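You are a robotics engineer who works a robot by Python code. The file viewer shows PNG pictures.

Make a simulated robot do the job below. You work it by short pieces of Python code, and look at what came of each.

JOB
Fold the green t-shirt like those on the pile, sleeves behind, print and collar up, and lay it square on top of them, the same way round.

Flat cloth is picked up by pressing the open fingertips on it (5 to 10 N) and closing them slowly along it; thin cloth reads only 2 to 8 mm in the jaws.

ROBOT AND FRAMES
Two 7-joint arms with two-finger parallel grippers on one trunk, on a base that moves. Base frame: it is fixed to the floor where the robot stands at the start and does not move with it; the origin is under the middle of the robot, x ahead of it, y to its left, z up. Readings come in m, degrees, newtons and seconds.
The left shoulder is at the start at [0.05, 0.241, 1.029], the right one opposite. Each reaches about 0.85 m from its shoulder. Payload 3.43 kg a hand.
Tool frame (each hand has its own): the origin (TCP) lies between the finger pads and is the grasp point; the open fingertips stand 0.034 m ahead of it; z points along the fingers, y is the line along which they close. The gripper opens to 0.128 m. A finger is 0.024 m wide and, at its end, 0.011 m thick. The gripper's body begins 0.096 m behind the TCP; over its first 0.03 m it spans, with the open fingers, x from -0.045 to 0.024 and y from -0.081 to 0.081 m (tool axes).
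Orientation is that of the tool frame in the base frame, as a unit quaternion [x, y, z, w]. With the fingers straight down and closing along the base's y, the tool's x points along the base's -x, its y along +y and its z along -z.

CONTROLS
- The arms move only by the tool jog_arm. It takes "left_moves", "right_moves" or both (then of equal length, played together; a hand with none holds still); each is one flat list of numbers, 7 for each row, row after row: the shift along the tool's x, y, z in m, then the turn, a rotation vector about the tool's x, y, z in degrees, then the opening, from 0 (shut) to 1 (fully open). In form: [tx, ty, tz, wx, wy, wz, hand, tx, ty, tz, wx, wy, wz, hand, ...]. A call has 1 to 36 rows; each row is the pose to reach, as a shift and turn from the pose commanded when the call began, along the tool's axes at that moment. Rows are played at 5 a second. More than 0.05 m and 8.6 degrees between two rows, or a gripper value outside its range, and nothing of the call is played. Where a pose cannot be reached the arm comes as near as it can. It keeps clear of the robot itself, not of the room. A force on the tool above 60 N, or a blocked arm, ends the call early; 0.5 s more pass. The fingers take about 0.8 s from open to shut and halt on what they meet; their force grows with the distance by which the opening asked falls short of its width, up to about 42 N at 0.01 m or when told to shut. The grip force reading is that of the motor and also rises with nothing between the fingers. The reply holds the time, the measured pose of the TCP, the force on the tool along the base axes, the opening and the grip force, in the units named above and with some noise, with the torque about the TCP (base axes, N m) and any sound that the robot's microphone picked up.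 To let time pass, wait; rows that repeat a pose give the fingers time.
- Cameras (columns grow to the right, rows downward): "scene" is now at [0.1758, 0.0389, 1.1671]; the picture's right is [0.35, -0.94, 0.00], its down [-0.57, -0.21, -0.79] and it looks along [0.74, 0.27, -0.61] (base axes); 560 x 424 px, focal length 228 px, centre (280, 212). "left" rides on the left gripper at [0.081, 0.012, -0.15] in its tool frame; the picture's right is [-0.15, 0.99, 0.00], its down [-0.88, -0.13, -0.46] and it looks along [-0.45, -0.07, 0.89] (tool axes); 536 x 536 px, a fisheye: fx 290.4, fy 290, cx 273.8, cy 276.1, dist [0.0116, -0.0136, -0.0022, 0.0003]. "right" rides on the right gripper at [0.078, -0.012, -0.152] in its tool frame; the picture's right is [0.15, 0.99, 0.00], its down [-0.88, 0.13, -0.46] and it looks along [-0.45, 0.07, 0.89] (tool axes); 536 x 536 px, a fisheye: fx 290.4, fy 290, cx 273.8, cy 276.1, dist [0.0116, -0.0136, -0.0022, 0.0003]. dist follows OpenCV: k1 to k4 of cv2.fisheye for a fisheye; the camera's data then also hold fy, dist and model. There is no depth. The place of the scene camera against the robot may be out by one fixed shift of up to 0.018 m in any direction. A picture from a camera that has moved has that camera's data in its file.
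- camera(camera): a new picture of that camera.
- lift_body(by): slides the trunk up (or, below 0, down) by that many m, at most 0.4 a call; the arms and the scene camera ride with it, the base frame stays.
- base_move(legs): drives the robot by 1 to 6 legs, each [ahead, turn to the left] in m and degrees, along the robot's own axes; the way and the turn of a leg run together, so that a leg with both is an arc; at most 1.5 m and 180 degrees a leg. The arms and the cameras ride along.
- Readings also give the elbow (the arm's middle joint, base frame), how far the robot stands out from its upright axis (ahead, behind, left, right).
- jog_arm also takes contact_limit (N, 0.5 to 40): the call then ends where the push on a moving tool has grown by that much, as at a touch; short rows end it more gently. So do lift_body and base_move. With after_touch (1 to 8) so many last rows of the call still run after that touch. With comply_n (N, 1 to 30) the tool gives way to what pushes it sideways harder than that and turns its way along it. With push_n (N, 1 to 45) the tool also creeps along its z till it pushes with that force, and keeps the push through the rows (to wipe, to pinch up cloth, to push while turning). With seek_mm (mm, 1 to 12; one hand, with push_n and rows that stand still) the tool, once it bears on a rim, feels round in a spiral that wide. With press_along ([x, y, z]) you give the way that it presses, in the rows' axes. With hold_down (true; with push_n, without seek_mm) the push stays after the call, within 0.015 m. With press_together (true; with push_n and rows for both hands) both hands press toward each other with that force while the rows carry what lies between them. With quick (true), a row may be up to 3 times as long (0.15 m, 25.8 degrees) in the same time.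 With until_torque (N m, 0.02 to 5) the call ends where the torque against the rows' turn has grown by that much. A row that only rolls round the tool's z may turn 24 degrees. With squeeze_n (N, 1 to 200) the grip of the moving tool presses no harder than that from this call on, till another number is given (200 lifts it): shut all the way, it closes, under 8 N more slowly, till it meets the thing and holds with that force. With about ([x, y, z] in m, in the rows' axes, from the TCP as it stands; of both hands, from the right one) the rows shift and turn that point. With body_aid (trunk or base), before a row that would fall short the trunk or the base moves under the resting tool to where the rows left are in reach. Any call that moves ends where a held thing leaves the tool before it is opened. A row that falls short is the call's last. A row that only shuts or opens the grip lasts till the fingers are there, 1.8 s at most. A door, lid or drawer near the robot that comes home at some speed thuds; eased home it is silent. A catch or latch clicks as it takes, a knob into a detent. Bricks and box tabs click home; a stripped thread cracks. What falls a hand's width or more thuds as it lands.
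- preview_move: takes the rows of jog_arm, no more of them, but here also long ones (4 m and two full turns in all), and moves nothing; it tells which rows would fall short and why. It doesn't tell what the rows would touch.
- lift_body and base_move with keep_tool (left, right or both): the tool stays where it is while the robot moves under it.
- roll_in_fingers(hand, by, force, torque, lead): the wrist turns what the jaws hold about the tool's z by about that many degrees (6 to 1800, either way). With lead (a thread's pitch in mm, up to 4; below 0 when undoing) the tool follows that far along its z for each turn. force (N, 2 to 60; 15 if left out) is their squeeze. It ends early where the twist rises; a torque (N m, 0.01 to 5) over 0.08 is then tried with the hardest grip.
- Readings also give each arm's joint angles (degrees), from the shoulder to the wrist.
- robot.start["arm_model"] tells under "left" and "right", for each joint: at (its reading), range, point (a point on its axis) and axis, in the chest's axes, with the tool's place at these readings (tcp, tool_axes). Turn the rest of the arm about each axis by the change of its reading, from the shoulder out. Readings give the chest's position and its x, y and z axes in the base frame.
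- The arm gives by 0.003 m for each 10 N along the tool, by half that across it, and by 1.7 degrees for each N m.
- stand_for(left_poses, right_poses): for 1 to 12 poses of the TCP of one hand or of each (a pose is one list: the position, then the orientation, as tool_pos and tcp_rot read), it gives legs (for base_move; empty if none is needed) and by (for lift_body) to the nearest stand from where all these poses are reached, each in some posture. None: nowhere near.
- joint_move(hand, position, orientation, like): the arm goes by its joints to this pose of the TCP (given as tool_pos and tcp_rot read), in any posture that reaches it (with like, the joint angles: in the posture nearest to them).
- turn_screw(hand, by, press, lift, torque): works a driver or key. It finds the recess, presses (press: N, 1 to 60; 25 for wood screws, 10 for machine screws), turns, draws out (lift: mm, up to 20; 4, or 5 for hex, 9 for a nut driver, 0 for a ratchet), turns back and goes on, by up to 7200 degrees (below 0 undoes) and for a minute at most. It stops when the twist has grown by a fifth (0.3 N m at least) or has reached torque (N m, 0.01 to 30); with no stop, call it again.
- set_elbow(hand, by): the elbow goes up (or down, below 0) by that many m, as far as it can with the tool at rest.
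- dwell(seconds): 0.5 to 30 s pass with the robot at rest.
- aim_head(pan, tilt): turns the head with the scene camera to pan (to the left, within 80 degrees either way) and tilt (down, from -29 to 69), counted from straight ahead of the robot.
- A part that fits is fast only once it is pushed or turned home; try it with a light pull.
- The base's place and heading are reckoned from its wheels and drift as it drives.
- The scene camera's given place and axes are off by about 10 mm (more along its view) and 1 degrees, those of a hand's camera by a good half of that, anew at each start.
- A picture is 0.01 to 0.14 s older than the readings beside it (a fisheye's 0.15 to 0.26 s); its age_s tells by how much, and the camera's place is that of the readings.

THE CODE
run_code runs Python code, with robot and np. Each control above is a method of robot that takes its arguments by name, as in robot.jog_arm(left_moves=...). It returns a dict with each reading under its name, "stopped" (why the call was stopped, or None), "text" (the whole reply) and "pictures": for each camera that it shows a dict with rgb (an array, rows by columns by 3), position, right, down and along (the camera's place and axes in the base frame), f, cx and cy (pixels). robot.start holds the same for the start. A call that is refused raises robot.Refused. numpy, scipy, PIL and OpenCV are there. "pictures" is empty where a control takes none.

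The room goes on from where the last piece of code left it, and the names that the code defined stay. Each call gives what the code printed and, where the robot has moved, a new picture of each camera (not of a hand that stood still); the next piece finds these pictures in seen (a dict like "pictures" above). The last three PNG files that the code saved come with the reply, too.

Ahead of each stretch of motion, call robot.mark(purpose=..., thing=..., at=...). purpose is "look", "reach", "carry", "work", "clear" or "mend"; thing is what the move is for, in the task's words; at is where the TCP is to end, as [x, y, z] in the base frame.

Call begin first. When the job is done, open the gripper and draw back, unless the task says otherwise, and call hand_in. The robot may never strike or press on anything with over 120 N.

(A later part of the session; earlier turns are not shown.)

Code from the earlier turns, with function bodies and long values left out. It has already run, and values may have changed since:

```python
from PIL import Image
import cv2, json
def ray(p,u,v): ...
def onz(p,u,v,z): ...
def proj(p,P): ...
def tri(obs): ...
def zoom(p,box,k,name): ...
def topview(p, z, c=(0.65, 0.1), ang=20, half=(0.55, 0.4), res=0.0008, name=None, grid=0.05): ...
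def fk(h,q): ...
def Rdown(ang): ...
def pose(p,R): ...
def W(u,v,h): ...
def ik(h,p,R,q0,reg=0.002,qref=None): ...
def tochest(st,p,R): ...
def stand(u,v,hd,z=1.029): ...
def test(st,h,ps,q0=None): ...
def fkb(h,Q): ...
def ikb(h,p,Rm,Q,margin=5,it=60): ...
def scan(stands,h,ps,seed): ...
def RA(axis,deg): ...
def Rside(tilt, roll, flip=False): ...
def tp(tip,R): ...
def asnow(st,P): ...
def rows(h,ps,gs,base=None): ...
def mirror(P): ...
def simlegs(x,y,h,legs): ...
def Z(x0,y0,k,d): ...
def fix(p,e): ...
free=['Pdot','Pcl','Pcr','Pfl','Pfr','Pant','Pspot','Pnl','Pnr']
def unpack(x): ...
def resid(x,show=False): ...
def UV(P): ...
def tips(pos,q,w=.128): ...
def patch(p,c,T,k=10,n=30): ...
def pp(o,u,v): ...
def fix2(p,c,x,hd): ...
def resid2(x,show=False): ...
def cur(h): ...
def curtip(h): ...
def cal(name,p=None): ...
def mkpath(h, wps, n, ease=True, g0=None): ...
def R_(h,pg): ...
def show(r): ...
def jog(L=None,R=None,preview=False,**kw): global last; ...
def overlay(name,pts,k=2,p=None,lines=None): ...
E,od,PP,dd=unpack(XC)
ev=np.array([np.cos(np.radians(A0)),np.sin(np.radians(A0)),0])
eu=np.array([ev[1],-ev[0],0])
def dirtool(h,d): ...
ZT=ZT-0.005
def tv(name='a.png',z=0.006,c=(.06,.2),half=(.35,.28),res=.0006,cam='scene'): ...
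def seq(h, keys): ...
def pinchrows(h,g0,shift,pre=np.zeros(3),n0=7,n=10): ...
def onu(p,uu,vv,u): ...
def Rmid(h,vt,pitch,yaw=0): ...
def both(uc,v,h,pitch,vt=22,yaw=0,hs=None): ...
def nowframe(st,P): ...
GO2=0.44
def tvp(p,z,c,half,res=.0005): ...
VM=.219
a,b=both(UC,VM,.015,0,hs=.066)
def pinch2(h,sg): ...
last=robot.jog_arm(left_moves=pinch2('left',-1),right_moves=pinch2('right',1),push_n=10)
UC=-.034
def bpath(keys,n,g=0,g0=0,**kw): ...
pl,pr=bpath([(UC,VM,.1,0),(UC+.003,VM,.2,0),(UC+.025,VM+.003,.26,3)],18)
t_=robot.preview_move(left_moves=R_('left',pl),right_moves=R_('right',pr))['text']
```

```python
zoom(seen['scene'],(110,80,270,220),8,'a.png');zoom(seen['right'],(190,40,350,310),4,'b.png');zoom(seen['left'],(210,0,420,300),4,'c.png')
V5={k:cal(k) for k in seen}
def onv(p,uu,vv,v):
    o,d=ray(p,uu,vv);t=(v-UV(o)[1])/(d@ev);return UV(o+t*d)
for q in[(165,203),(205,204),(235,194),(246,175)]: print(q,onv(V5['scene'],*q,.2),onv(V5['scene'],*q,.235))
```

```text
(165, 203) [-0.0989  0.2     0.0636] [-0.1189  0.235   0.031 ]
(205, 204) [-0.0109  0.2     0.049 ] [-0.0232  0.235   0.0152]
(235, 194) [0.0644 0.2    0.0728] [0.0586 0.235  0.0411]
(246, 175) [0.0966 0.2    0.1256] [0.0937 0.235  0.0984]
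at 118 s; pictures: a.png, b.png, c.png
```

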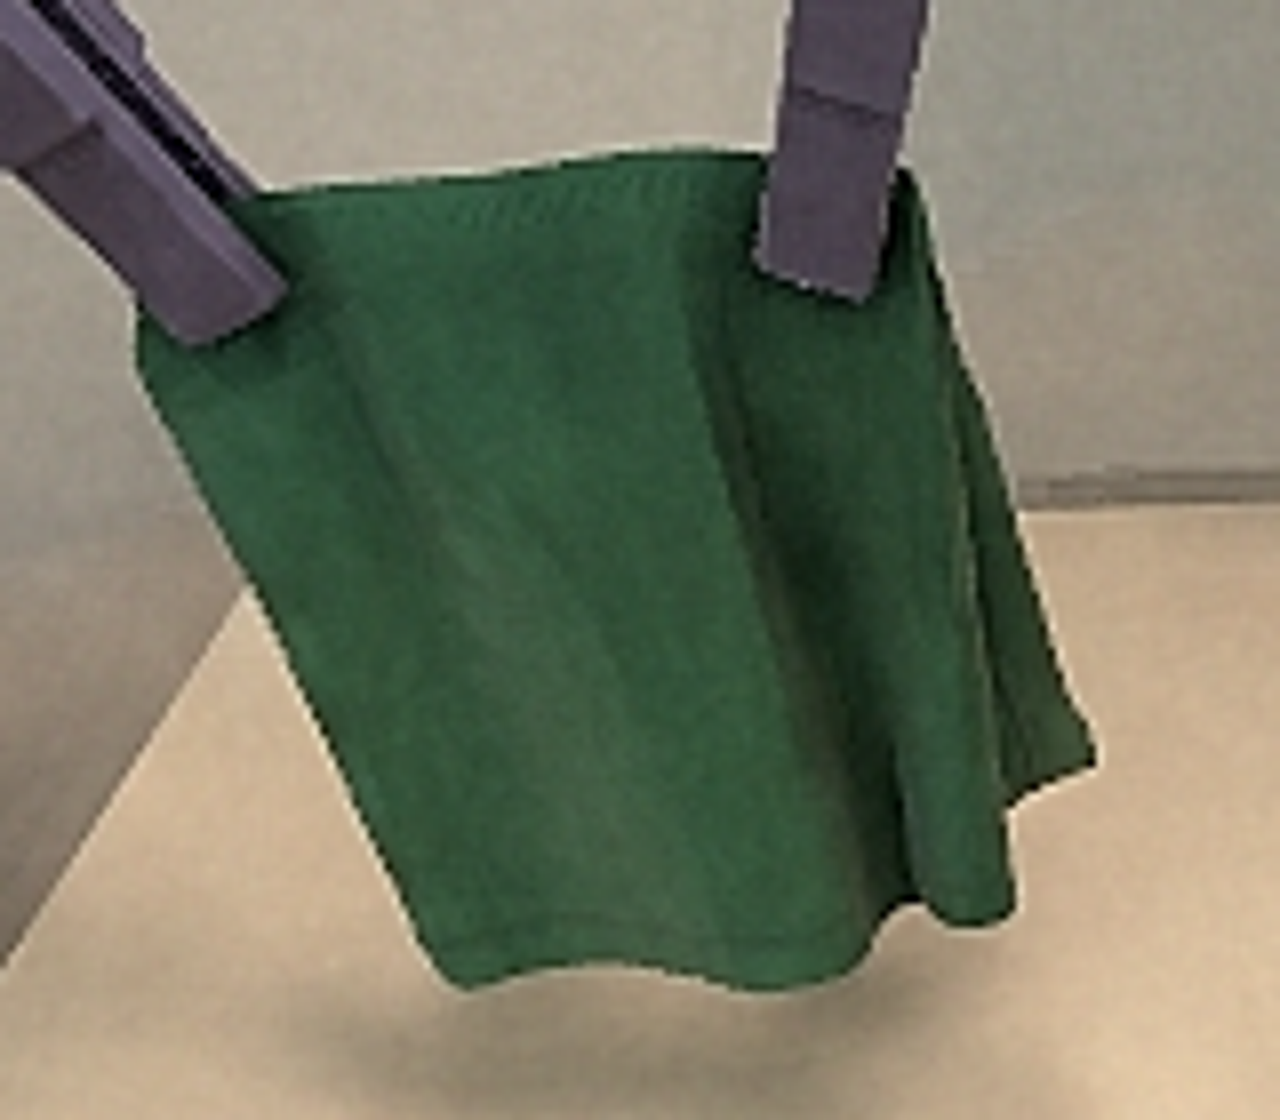

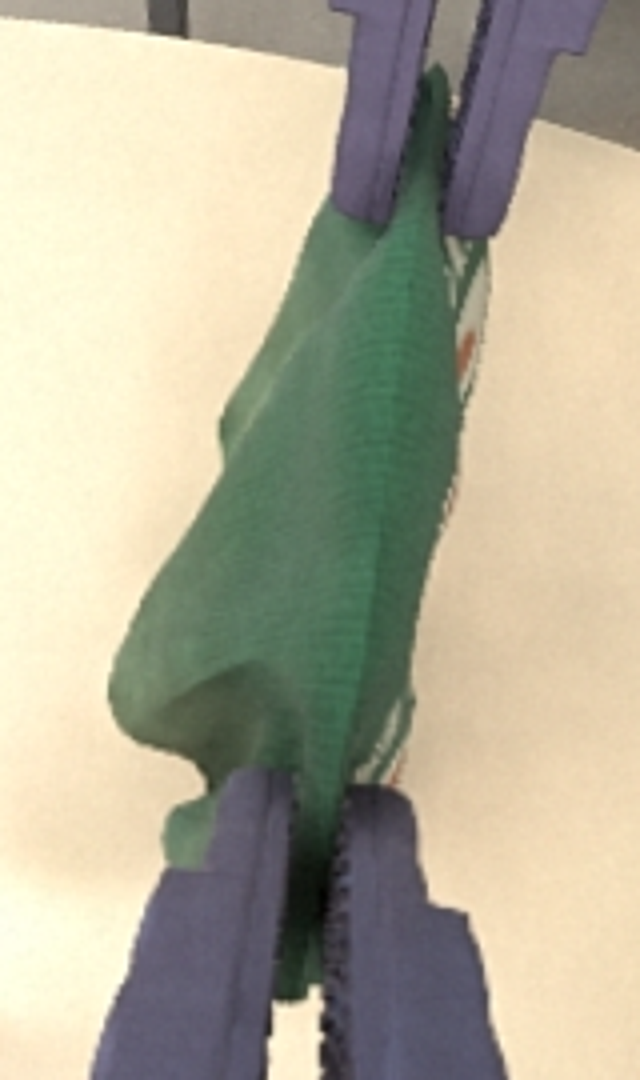

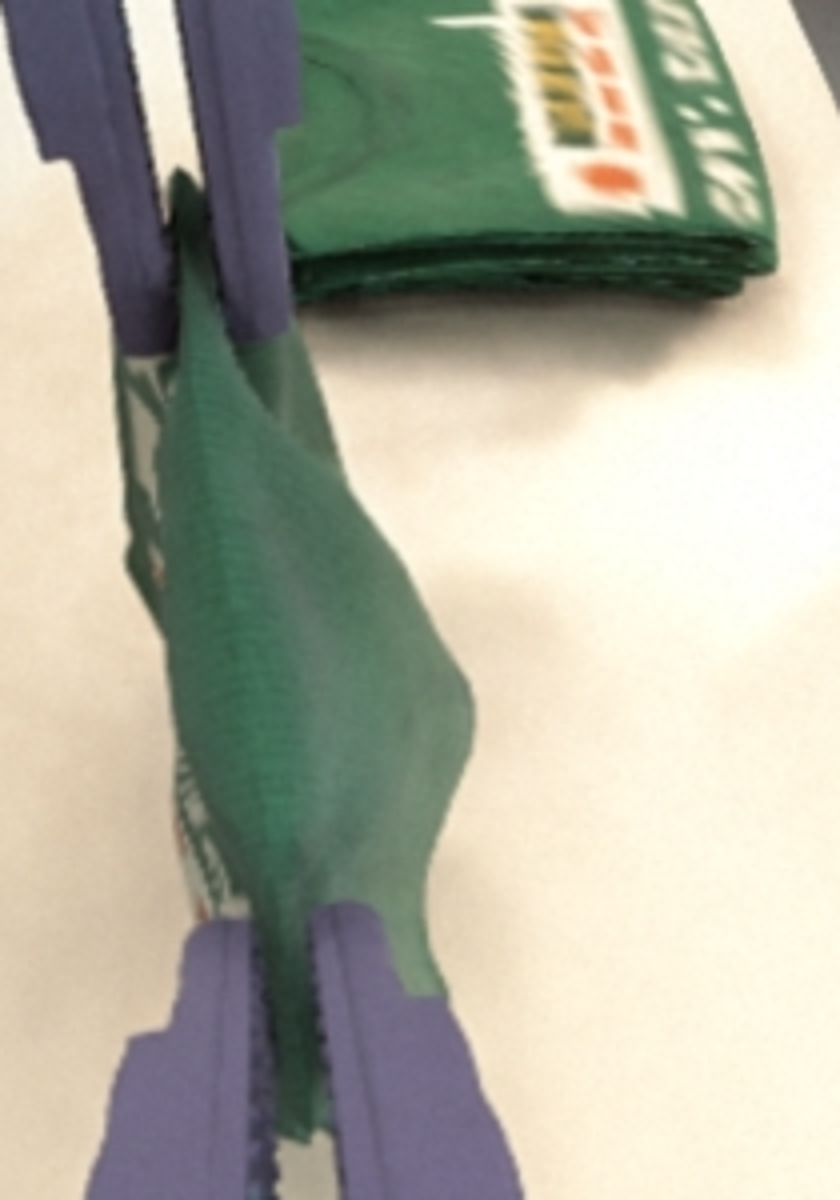

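```python
zoom(seen['scene'],(285,175,415,290),9,'a.png')
print('dot',UV(onz(V5['left'],359.5,44.5,ZT+.061)),'ant',UV(onz(V5['left'],317.5,5,ZT+.056)))
for n in free: print(n,UV(PP[n]),np.round((proj(V5['scene'],PP[n])[0]-[285,175]+.5)*9))
```

```text
dot [0.2394 0.0734 0.061 ] ant [0.3507 0.1195 0.056 ]
Pdot [0.2322 0.0671 0.0614] [296. 547.]
Pcl [0.2431 0.2115 0.0529] [216. 144.]
Pcr [0.3425 0.2086 0.0522] [569. 122.]
Pfl [0.2064 0.1908 0.0588] [ 98. 192.]
Pfr [0.3847 0.1845 0.0532] [748. 165.]
Pant [0.3431 0.1185 0.0555] [686. 352.]
Pspot [0.285  0.0055 0.0567] [607. 772.]
Pnl [0.2037 0.0027 0.0569] [228. 825.]
Pnr [ 0.3733 -0.0039  0.0541] [1028.  773.]
at 118 s; pictures: a.png
```

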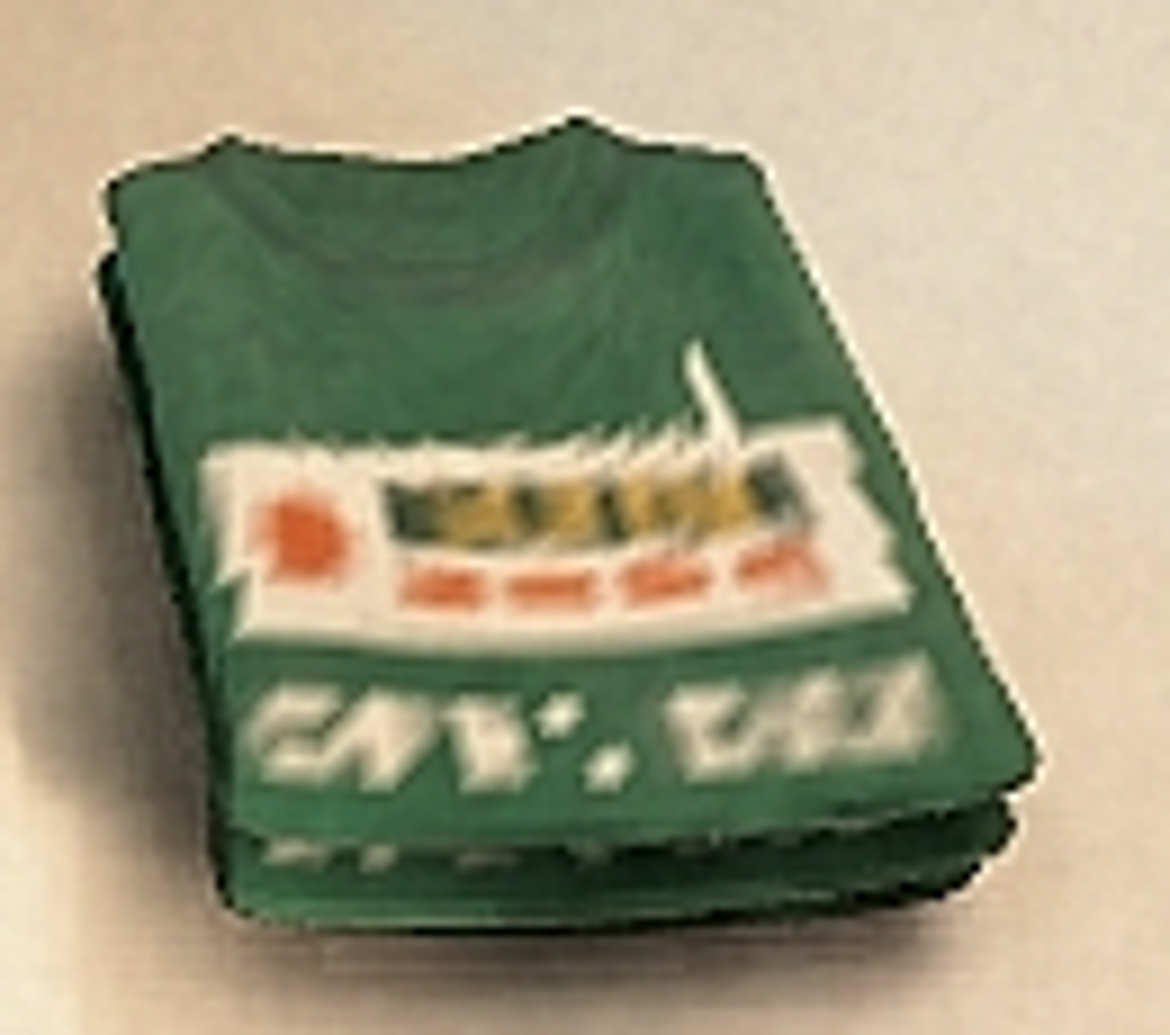

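```python
YP=-2.1
def upile(v): return .2925+(v+0.0)*np.tan(np.radians(2.1))
HS=.0642
robot.mark(purpose='carry',thing='green t-shirt',at=tp(*both(upile(.012),.012,.076,22,yaw=YP)[0])[:3])
pl,pr=bpath([(.12,.235,.285,12,-1),(.25,.248,.285,20,YP),(upile(.25),.25,.272,23,YP)],16)
lay=[(upile(v),v,h,p,YP) for v,h,p in[(.245,.24,24),(.195,.205,25),(.12,.15,25),(.06,.103,24),(.012,.076,22)]]
B=[both(*k[:4],yaw=k[4]) for k in lay]
t_=robot.preview_move(left_moves=R_('left',pl)+R_('left',seq('left',[(*b[0],0) for b in B])),right_moves=R_('right',pr)+R_('right',seq('right',[(*b[1],0) for b in B])))['text'];print(t_)
if t_.startswith('every'): jog(L=pl,R=pr)
```

```text
every row is in reach
t 122.1 stopped None
left tip [0.238  0.2516 0.2722] F [1.1, -1.7, 2.5] w 0.0075 gf 16.1 [109.4, 0.6, -83.1, 52.8, -83.1, 76.1, -39.3]
right tip [0.3663 0.2465 0.2711] F [1.5, 0.8, 1.3] w 0.007 gf 16.9 [108.5, 44.9, -82.9, 71.6, -74.4, 82.9, -64.8]
at 122 s; pictures: scene, right, left
```

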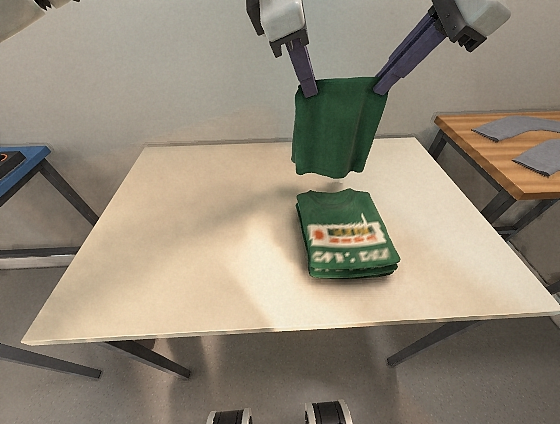

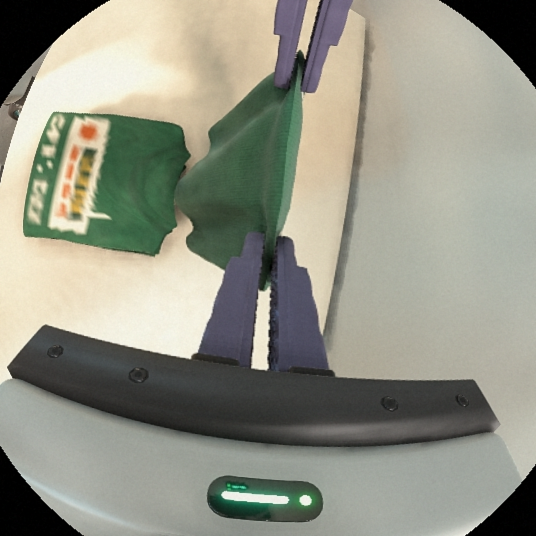

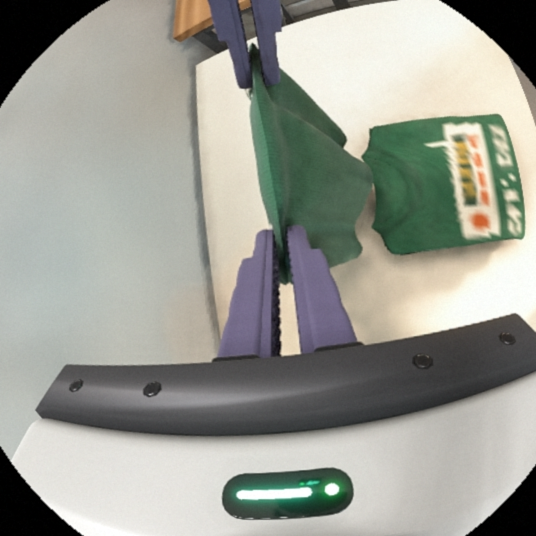

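```python
V6={k:cal(k) for k in seen}
Image.fromarray(np.hstack([tvp(V6[k],.056,(.3,.12),(.13,.17),.0005) for k in('scene','left','right')])).save('a.png')
zoom(seen['scene'],(275,60,415,210),7,'b.png')
for nm,ob in dict(flute=[('scene',337,178),('left',373,183),('right',175,192)],hemL=[('scene',299,174),('left',362,252),('right',209,133)],hemR=[('scene',362,171),('left',346,141),('right',187,240)]).items():
    P_,e_=tri([(V6[c],u,v) for c,u,v in ob]);print(nm,UV(P_),e_)
```

```text
flute [0.3062 0.1992 0.0934] [0.0023, 0.0037, 0.0044]
hemL [0.2229 0.2297 0.0899] [0.0031, 0.0021, 0.0036]
hemR [0.3676 0.2191 0.0945] [0.0046, 0.004, 0.0011]
at 122 s; pictures: a.png, b.png
```

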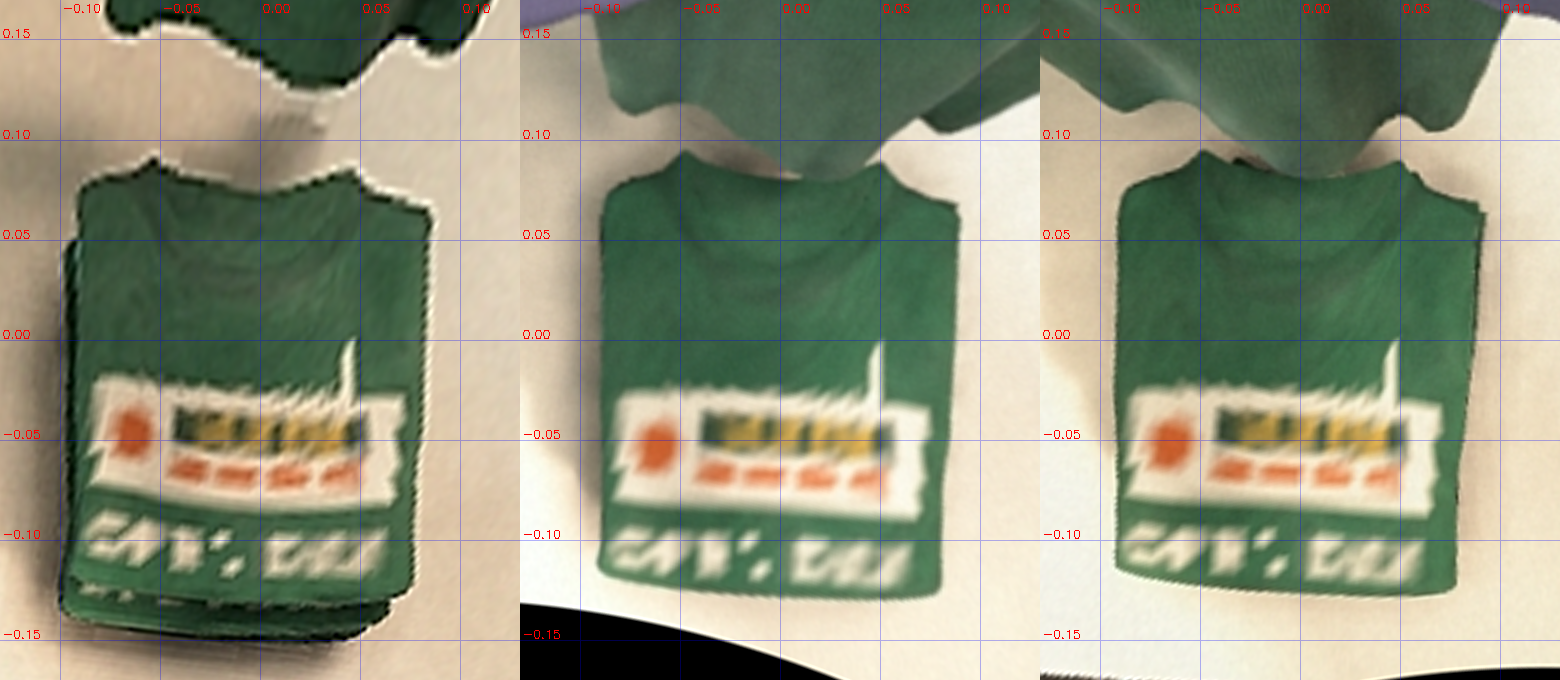

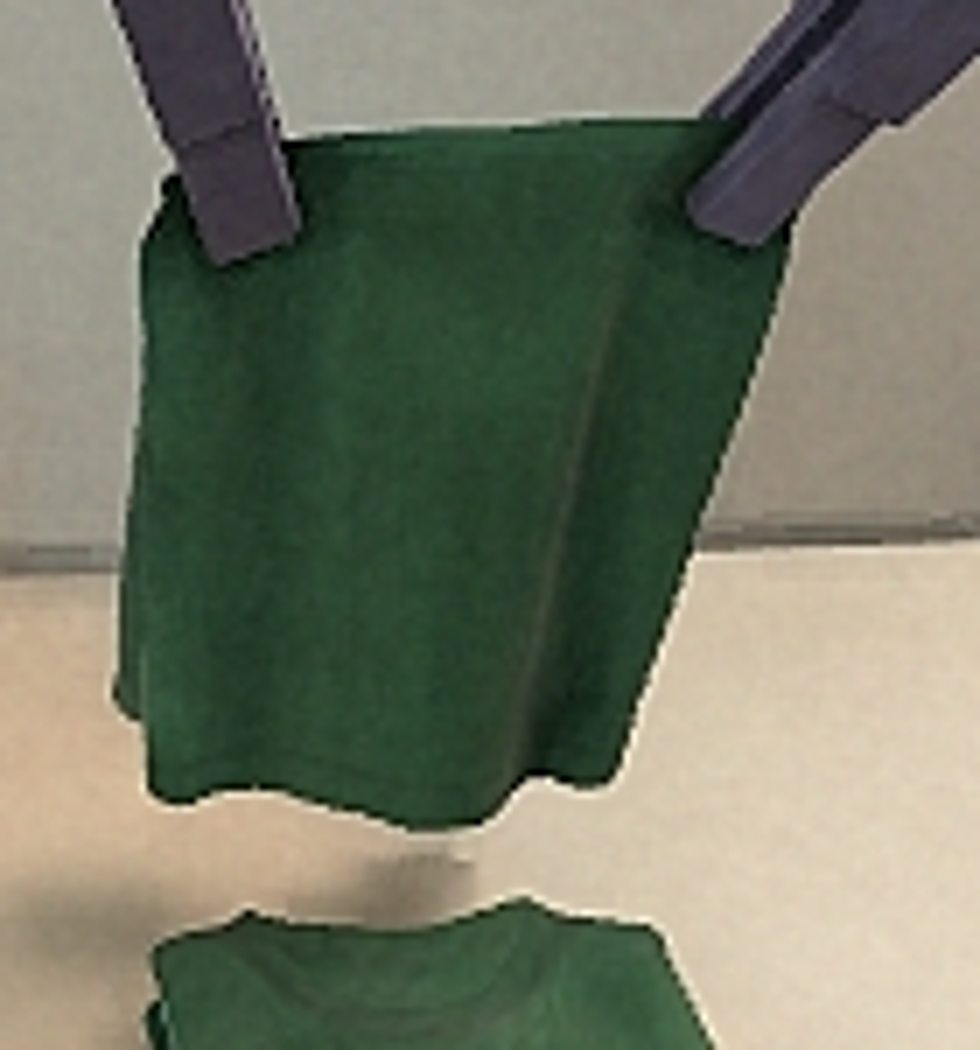

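```python
def upile(v): return .2935+v*np.tan(np.radians(2.0))
lay=[(upile(v),v,h,p,YP) for v,h,p in[(.268,.25,25),(.262,.228,26),(.21,.216,26),(.16,.186,25),(.10,.137,25),(.05,.098,23),(.016,.077,22)]]
pl,pr=bpath(lay,30)
t_=robot.preview_move(left_moves=R_('left',pl),right_moves=R_('right',pr))['text'];print(t_)
if t_.startswith('every'): jog(L=pl,R=pr)
```

```text
every row is in reach
t 129.3 stopped None
left tip [0.2309 0.0187 0.0774] F [3.7, -0.8, 4.9] w 0.0075 gf 17.1 [101.5, 12.0, -98.7, 119.4, -112.3, 65.2, 21.4]
right tip [0.357  0.0137 0.078 ] F [3.8, -1.1, 3.8] w 0.007 gf 18.2 [90.8, 87.4, -89.9, 137.5, -90.8, 59.5, -44.3]
at 129 s; pictures: scene, right, left
```

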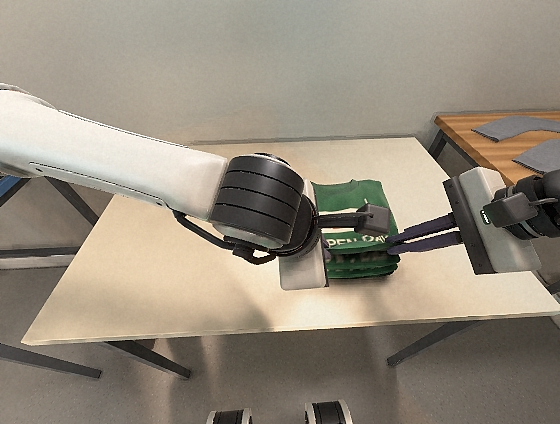

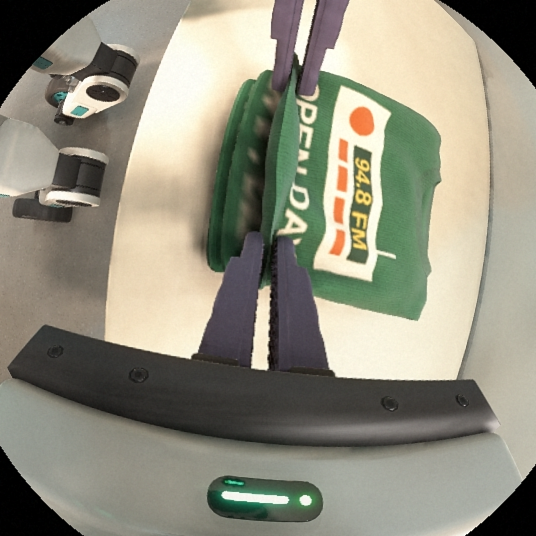

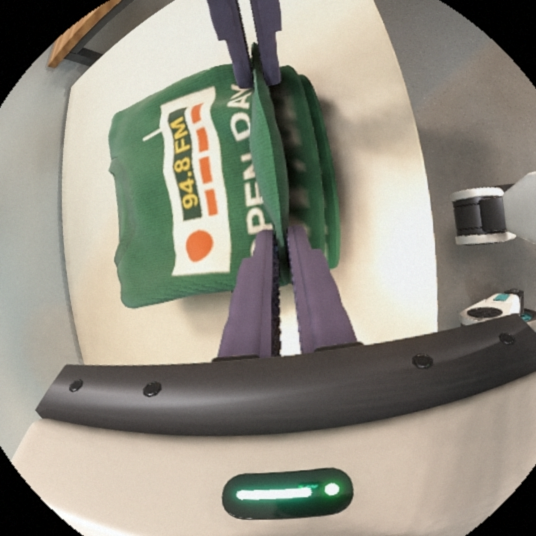

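```python
V7={k:cal(k) for k in seen}
outl=np.array([(.209,.004),(.211,.19),(.252,.214),(.30,.20),(.351,.209),(.39,.186),(.379,-.005),(.30,-.007)])
def tvo(p,z,c=(.3,.11),half=(.14,.16),res=.0005):
    im=tvp(p,z,c,half,res);H,Wd=im.shape[:2]
    q=np.c_[Wd/2+(outl[:,0]-c[0])/res,H/2-(outl[:,1]-c[1])/res].astype(np.int32)
    cv2.polylines(im,[q],True,(255,0,255),1);return im
Image.fromarray(np.hstack([tvo(V7[k],.075) for k in('scene','left','right')])).save('a.png')
zoom(seen['left'],(90,40,360,320),4,'b.png');zoom(seen['scene'],(295,165,425,290),8,'c.png')
for nm,ob in dict(colL=[('left',115,262),('right',441,178)],colR=[('left',107,168),('right',431,272)],shL=[('left',125,305),('right',436,130)],shR=[('left',115,115),('right',418,319)],dot=[('left',197.5,246),('right',362,121)]).items():
    P_,e_=tri([(V7[c],u,v) for c,u,v in ob]);print(nm,UV(P_),e_)
```

```text
colL [0.2496 0.2199 0.0719] [0.0007, 0.0007]
colR [0.3588 0.2171 0.0719] [0.0003, 0.0003]
shL [0.2032 0.1915 0.0857] [0.0008, 0.0008]
shR [0.4068 0.181  0.0872] [0.0014, 0.0014]
dot [0.2421 0.0799 0.0882] [0.0011, 0.0011]
at 129 s; pictures: a.png, b.png, c.png
```

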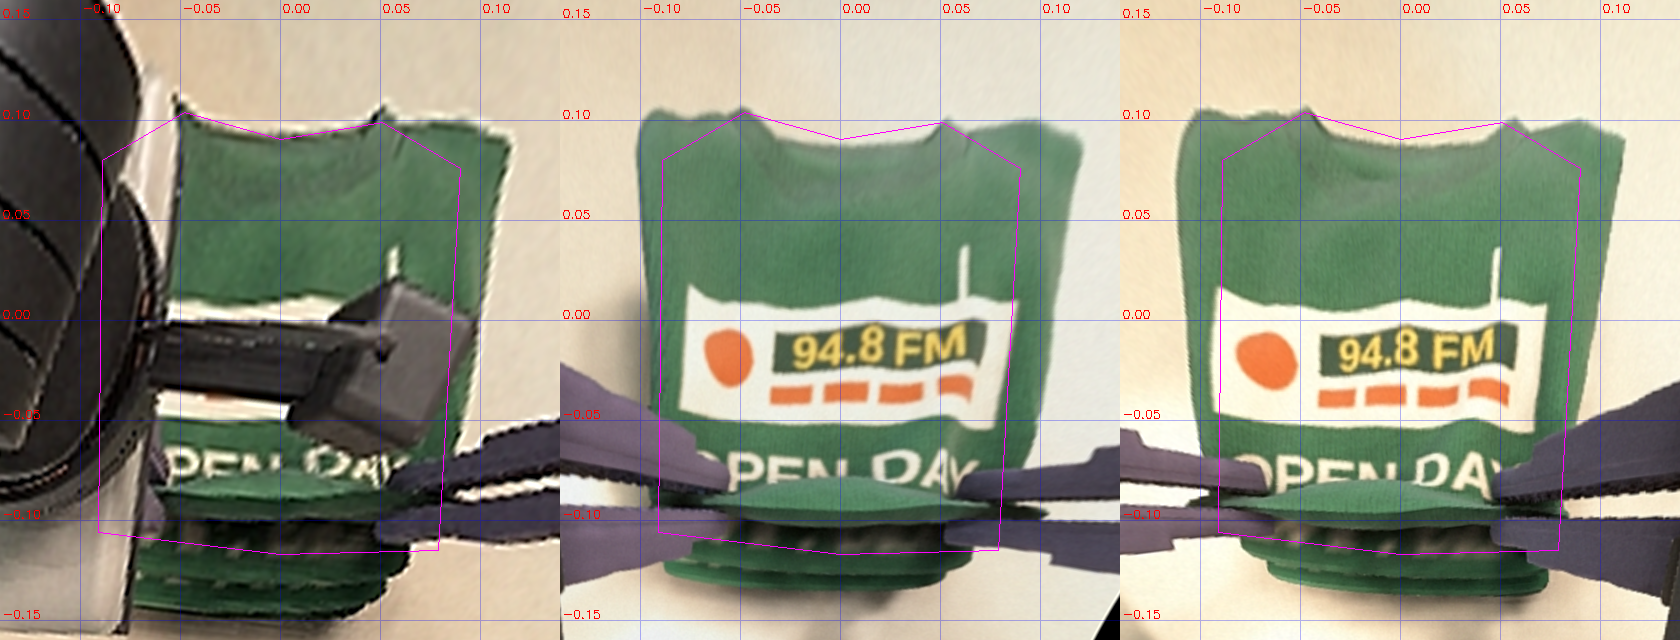

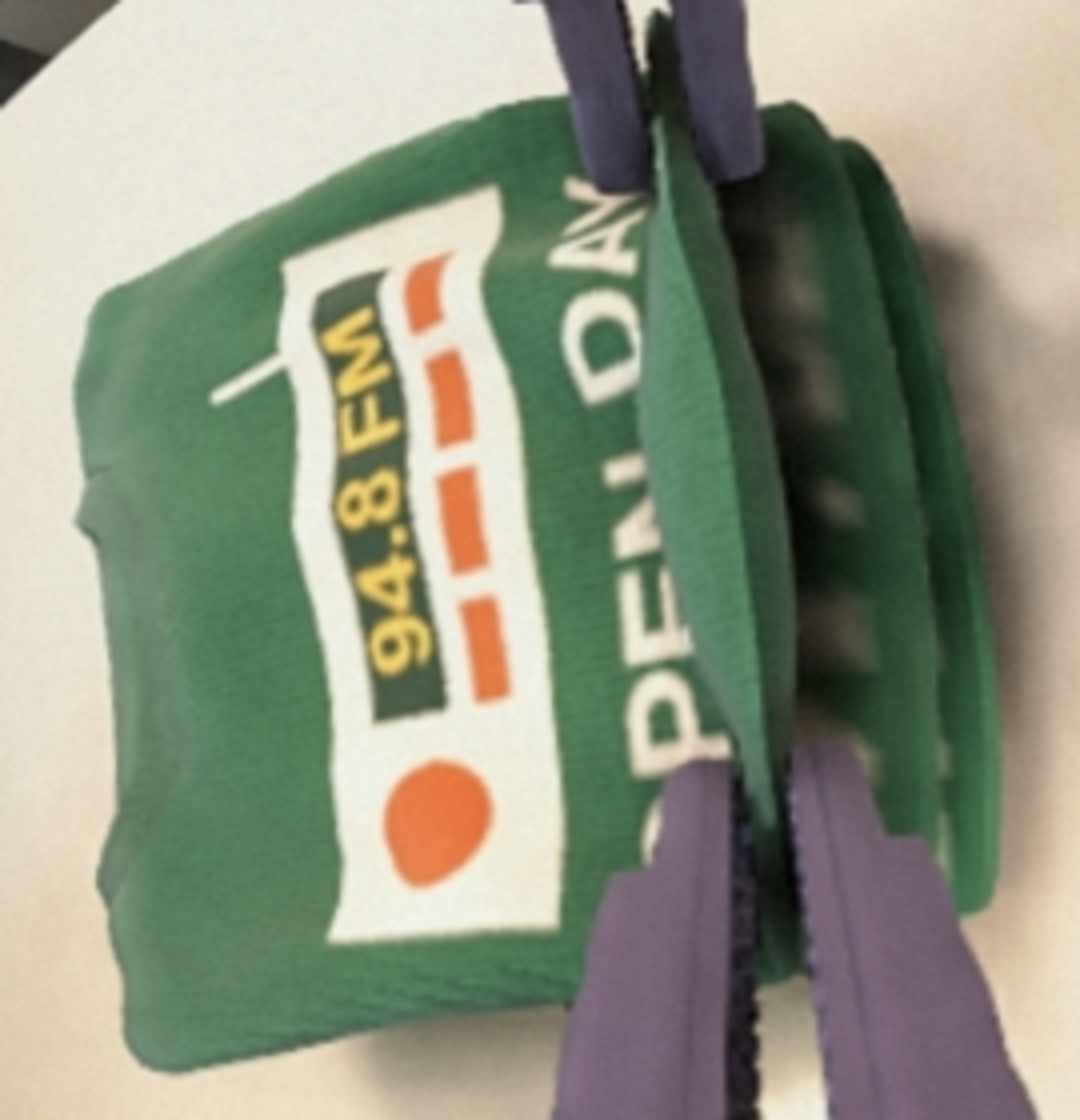

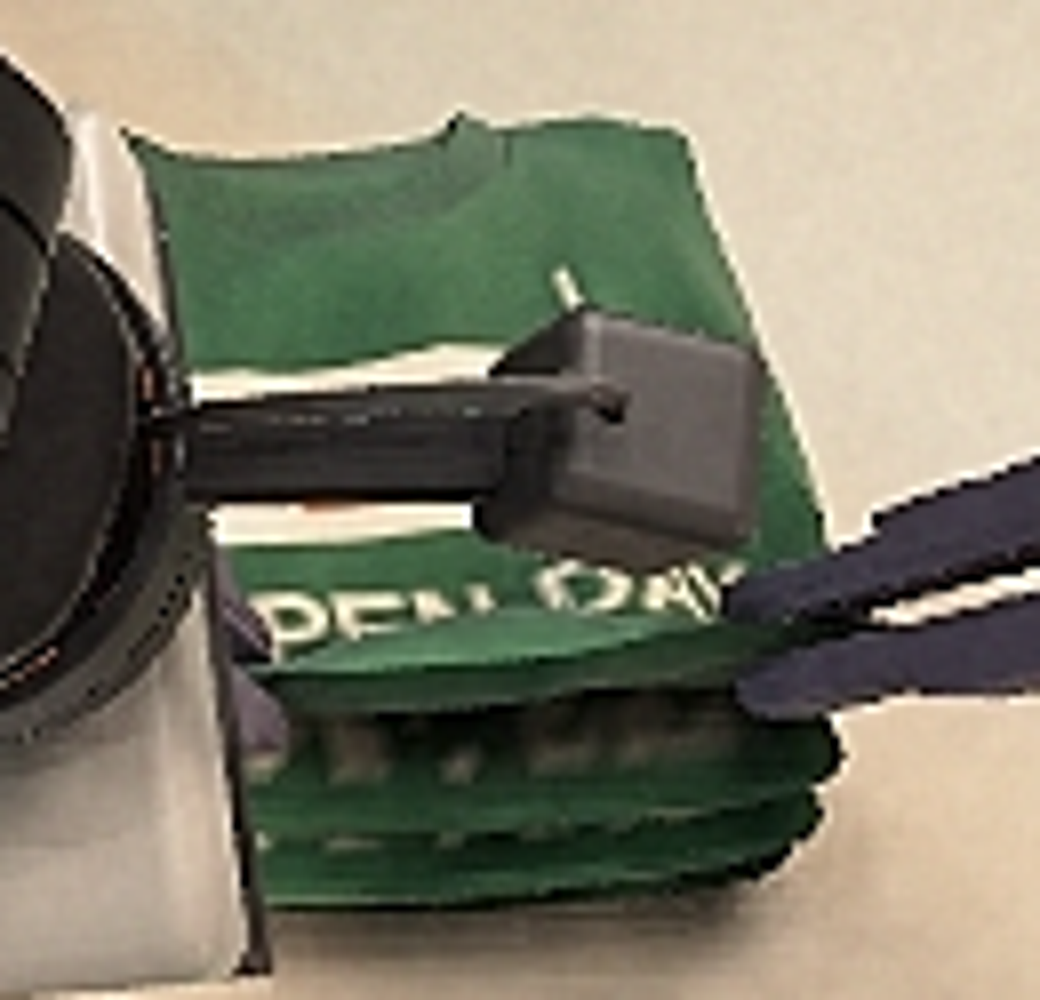

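```python
def bseq(keys):
    B=[both(upile(v)-.0015,v,h,p,yaw=YP,hs=hs) for v,h,p,g,hs in keys]
    return seq('left',[(*b[0],k[3]) for b,k in zip(B,keys)]),seq('right',[(*b[1],k[3]) for b,k in zip(B,keys)])
H0=.0635
k1=[(.014,.0765,22,0,H0),(.012,.076,21.5,0,H0),(.0105,.0755,21,0,H0)]
k2=[(.010,.077,21,.22,H0),(.009,.078,20.5,.27,H0),(.007,.079,20,.27,H0),(.004,.082,19,.27,H0),(-.002,.087,17,.27,H0),(-.009,.095,14,.27,H0),(-.015,.106,11,.3,H0+.002),(-.017,.122,8,.33,H0+.006),(-.012,.142,5,.38,H0+.012),(-.002,.165,2,.44,H0+.02),(.01,.185,0,.5,H0+.03)]
pl,pr=bseq(k1+k2)
t_=robot.preview_move(left_moves=R_('left',pl),right_moves=R_('right',pr))['text'];print(t_)
if t_.startswith('every'):
    pl,pr=bseq(k1);jog(L=pl,R=pr)
    robot.mark(purpose='clear',thing='green t-shirt',at=bseq(k2)[0][0][-1][:3])
    pl,pr=bseq(k2);jog(L=pl,R=pr)
```

```text
every row is in reach
t 130.3 stopped None
left tip [0.2286 0.0135 0.0756] F [4.8, -1.6, 6.2] w 0.0077 gf 18.0 [101.1, 12.4, -98.5, 120.0, -111.6, 65.2, 21.4]
right tip [0.3564 0.0089 0.0756] F [4.4, -0.4, 5.5] w 0.0073 gf 18.2 [90.7, 87.1, -89.7, 137.6, -90.3, 60.7, -43.8]
t 133.2 stopped None
left tip [0.1997 0.0128 0.1849] F [1.4, -3.3, 1.4] w 0.064 gf 0.0 [104.0, 18.6, -81.6, 102.7, -72.5, 77.4, -3.1]
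right tip [0.3858 0.0062 0.1845] F [1.1, -0.7, 1.0] w 0.0643 gf 0.1 [105.0, 72.8, -82.9, 111.6, -60.6, 93.7, -46.3]
at 133 s; pictures: scene, right, left
```

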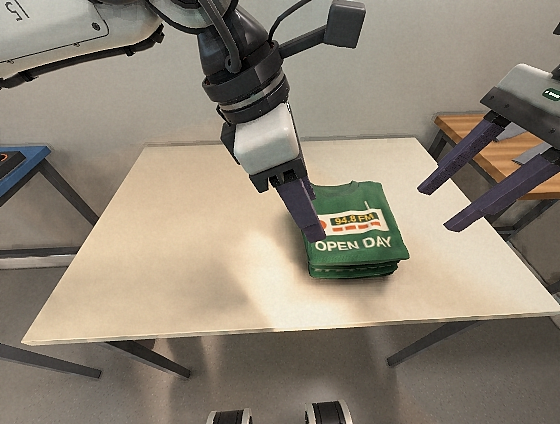

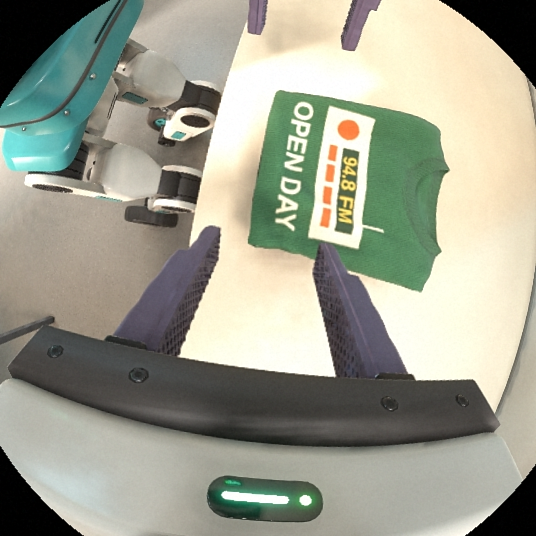

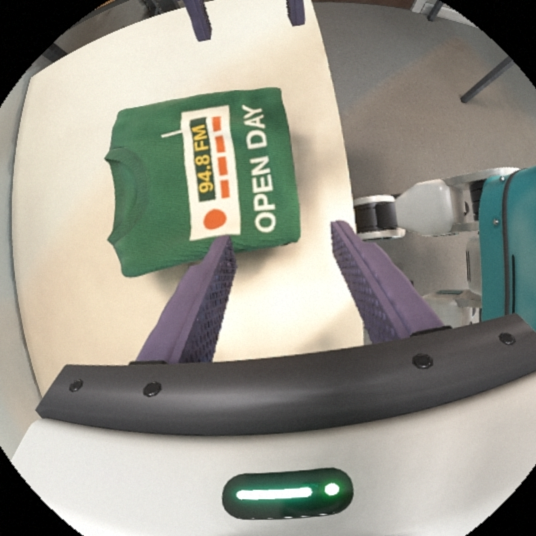

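```python
V8={k:cal(k) for k in seen}
Image.fromarray(np.hstack([tvo(V8[k],.082) for k in('scene','left','right')])).save('a.png')
a=Image.fromarray(seen['left']['rgb']).crop((95,75,315,295)).resize((880,880),Image.BICUBIC);b=Image.fromarray(seen['right']['rgb']).crop((235,80,455,300)).resize((880,880),Image.BICUBIC)
Image.fromarray(np.hstack([a,b])).save('b.png');zoom(seen['scene'],(295,165,425,290),8,'c.png')
```

```text
at 133 s; pictures: a.png, b.png, c.png
```

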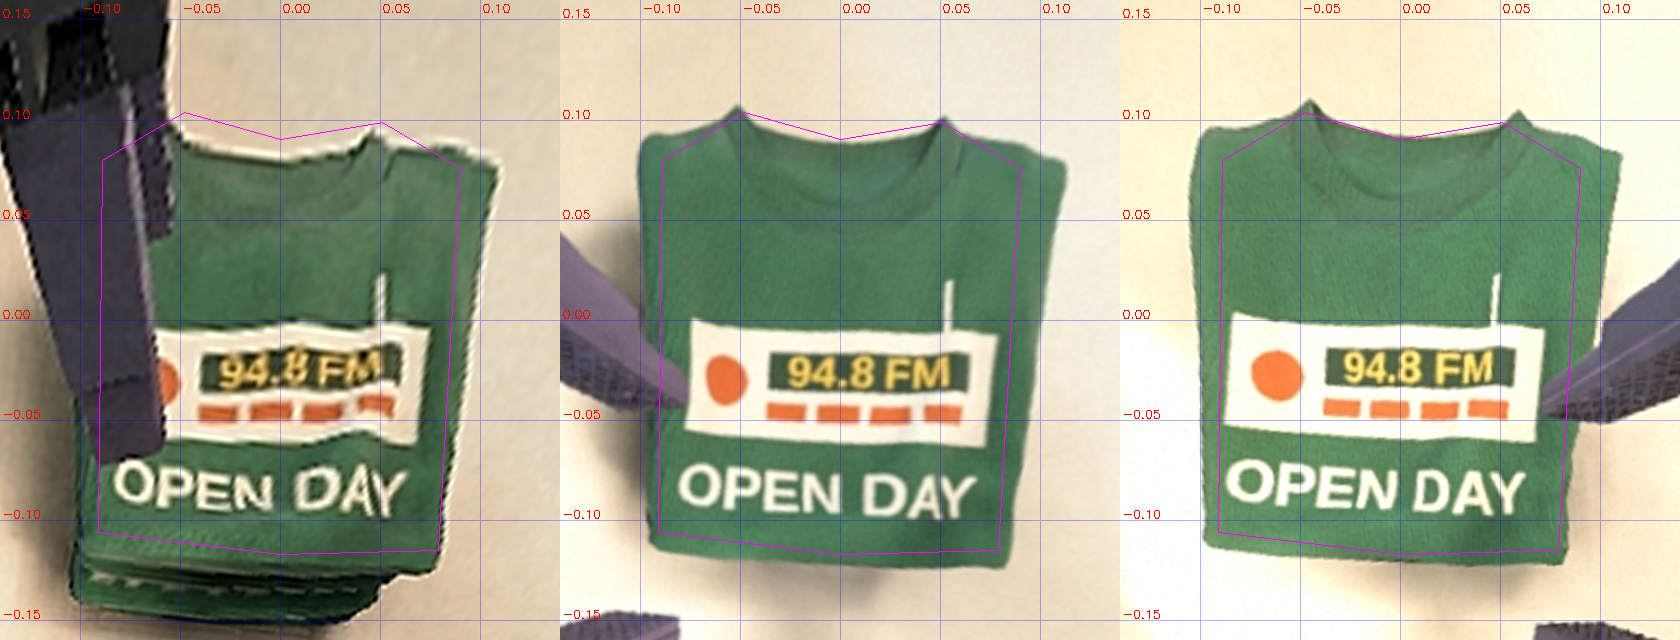

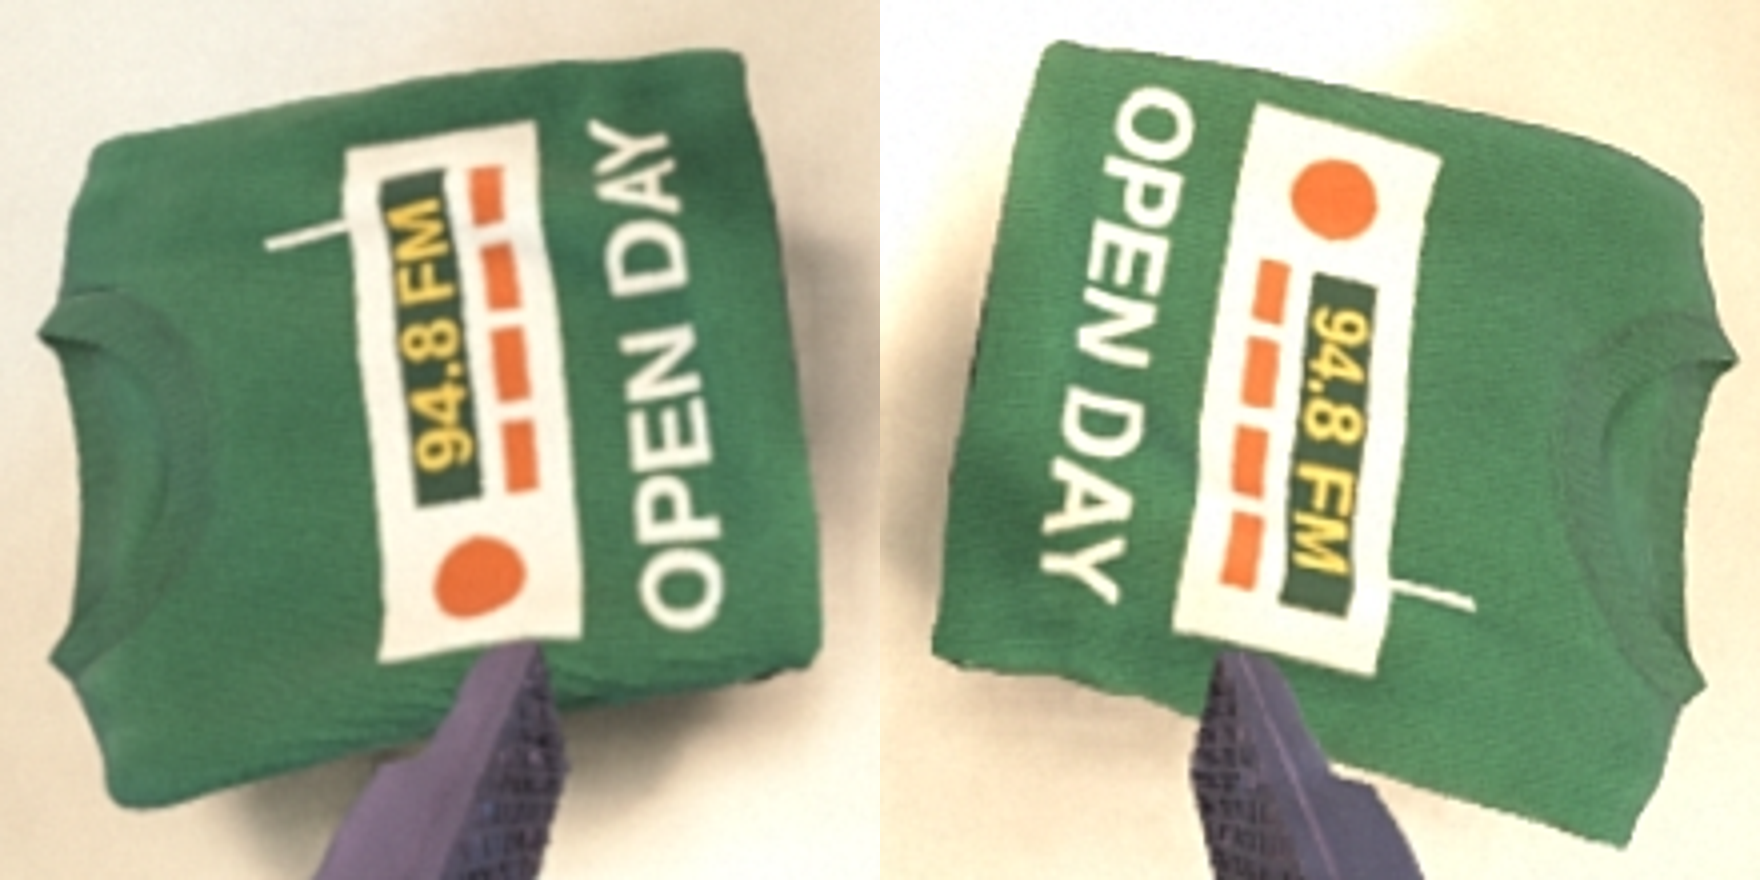

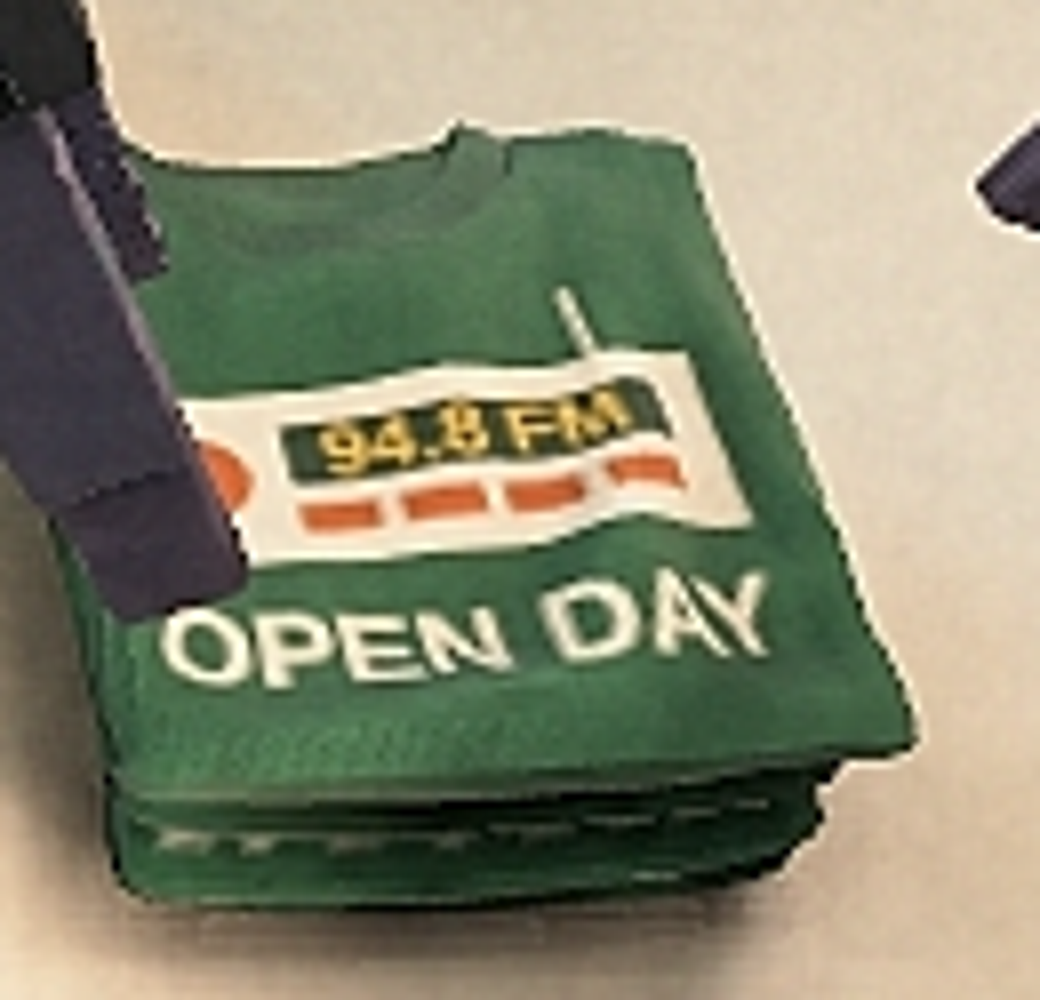

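```python
ob=dict(shR=((100,145),(1625,848)),shL=((125,803),(1695,195)),nR=((738,52),(935,655)),nL=((815,660),(1052,43)),colR=((38,333),(1705,686)),colL=((50,658),(1739,360)),dot=((480,577),(1334,199)),ant=((266,245),(1475,605)),p1=((535,121),(1173,632)),p2=((581,637),(1258,103)),p3=((346,150),(1375,675)),p4=((380,661),(1442,158)))
F={}
for n,(a,b) in ob.items():
    P_,e_=tri([(V8['left'],95+a[0]/4-.5,75+a[1]/4-.5),(V8['right'],235+(b[0]-880)/4-.5,80+b[1]/4-.5)]);F[n]=UV(P_);print(n,F[n],e_)
m1=(F['nR']+F['nL'])/2;m2=(F['colR']+F['colL'])/2
print('near w',np.linalg.norm((F['nR']-F['nL'])[:2]),'far w',np.linalg.norm((F['shR']-F['shL'])[:2]),'len',np.linalg.norm((m2-m1)[:2]),'turn',np.degrees(np.arctan2(m2[0]-m1[0],m2[1]-m1[1])),'centre',np.mean([F[k] for k in('shR','shL','nR','nL')],0),'pile centre',outl[[0,1,5,6]].mean(0))
```

```text
shR [0.4098 0.1864 0.0875] [0.0027, 0.0027]
shL [0.202  0.2011 0.0815] [0.0025, 0.0025]
nR [ 0.3811 -0.012   0.0847] [0.0009, 0.0009]
nL [ 0.2059 -0.0021  0.0875] [0.0005, 0.0005]
colR [0.3584 0.2204 0.0715] [0.0014, 0.0014]
colL [0.2509 0.2256 0.0723] [0.0016, 0.0016]
dot [0.2419 0.0792 0.0888] [0.001, 0.001]
ant [0.3496 0.1271 0.0923] [0.0014, 0.0014]
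p1 [0.3681 0.047  0.0889] [0.0013, 0.0013]
p2 [0.2209 0.0543 0.0974] [0.001, 0.001]
p3 [0.3721 0.1005 0.0933] [0.0014, 0.0014]
p4 [0.2248 0.1073 0.0964] [0.0014, 0.0014]
near w 0.17547712658983572 far w 0.20827463074816294 len 0.2303001524349564 turn 2.7742881933577612 centre [0.2997 0.0933 0.0853] pile centre [0.2973 0.0938]
at 133 s; pictures: none, as the robot has not moved
```

```python
a=(W(.05,-.01,.24),Rmid('left',22,0,YP),1.0);b=(W(.50,.0,.25),Rmid('right',15,0,YP),1.0)
pl=mkpath('left',[a],8,g0=.5);pr=mkpath('right',[b],8,g0=.5)
t_=robot.preview_move(left_moves=R_('left',pl),right_moves=R_('right',pr))['text'];print(t_)
if t_.startswith('every'):
    robot.mark(purpose='clear',thing='green t-shirt',at=pl[0][-1][:3]);jog(L=pl,R=pr)
    zoom(last['pictures']['scene'],(285,165,425,290),8,'a.png')
```

```text
every row is in reach
t 135.3 stopped None
left tip [ 0.0502 -0.01    0.2399] F [1.5, -3.6, 1.9] w 0.128 gf 0.0 [107.2, 44.9, -72.9, 116.4, -60.3, 88.1, -10.9]
right tip [ 0.4998 -0.0002  0.2496] F [1.9, -0.8, 1.4] w 0.128 gf 0.1 [111.3, 74.4, -77.3, 96.2, -64.2, 115.0, -57.4]
Traceback (most recent call last):
  File "code64", line 7, in <module>
    zoom(last['pictures']['scene'],(285,165,425,290),8,'a.png')
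         ~~~~~~~~~~~~~~~~^^^^^^^^^
KeyError: 'scene'
at 135 s; pictures: scene, right, left
```

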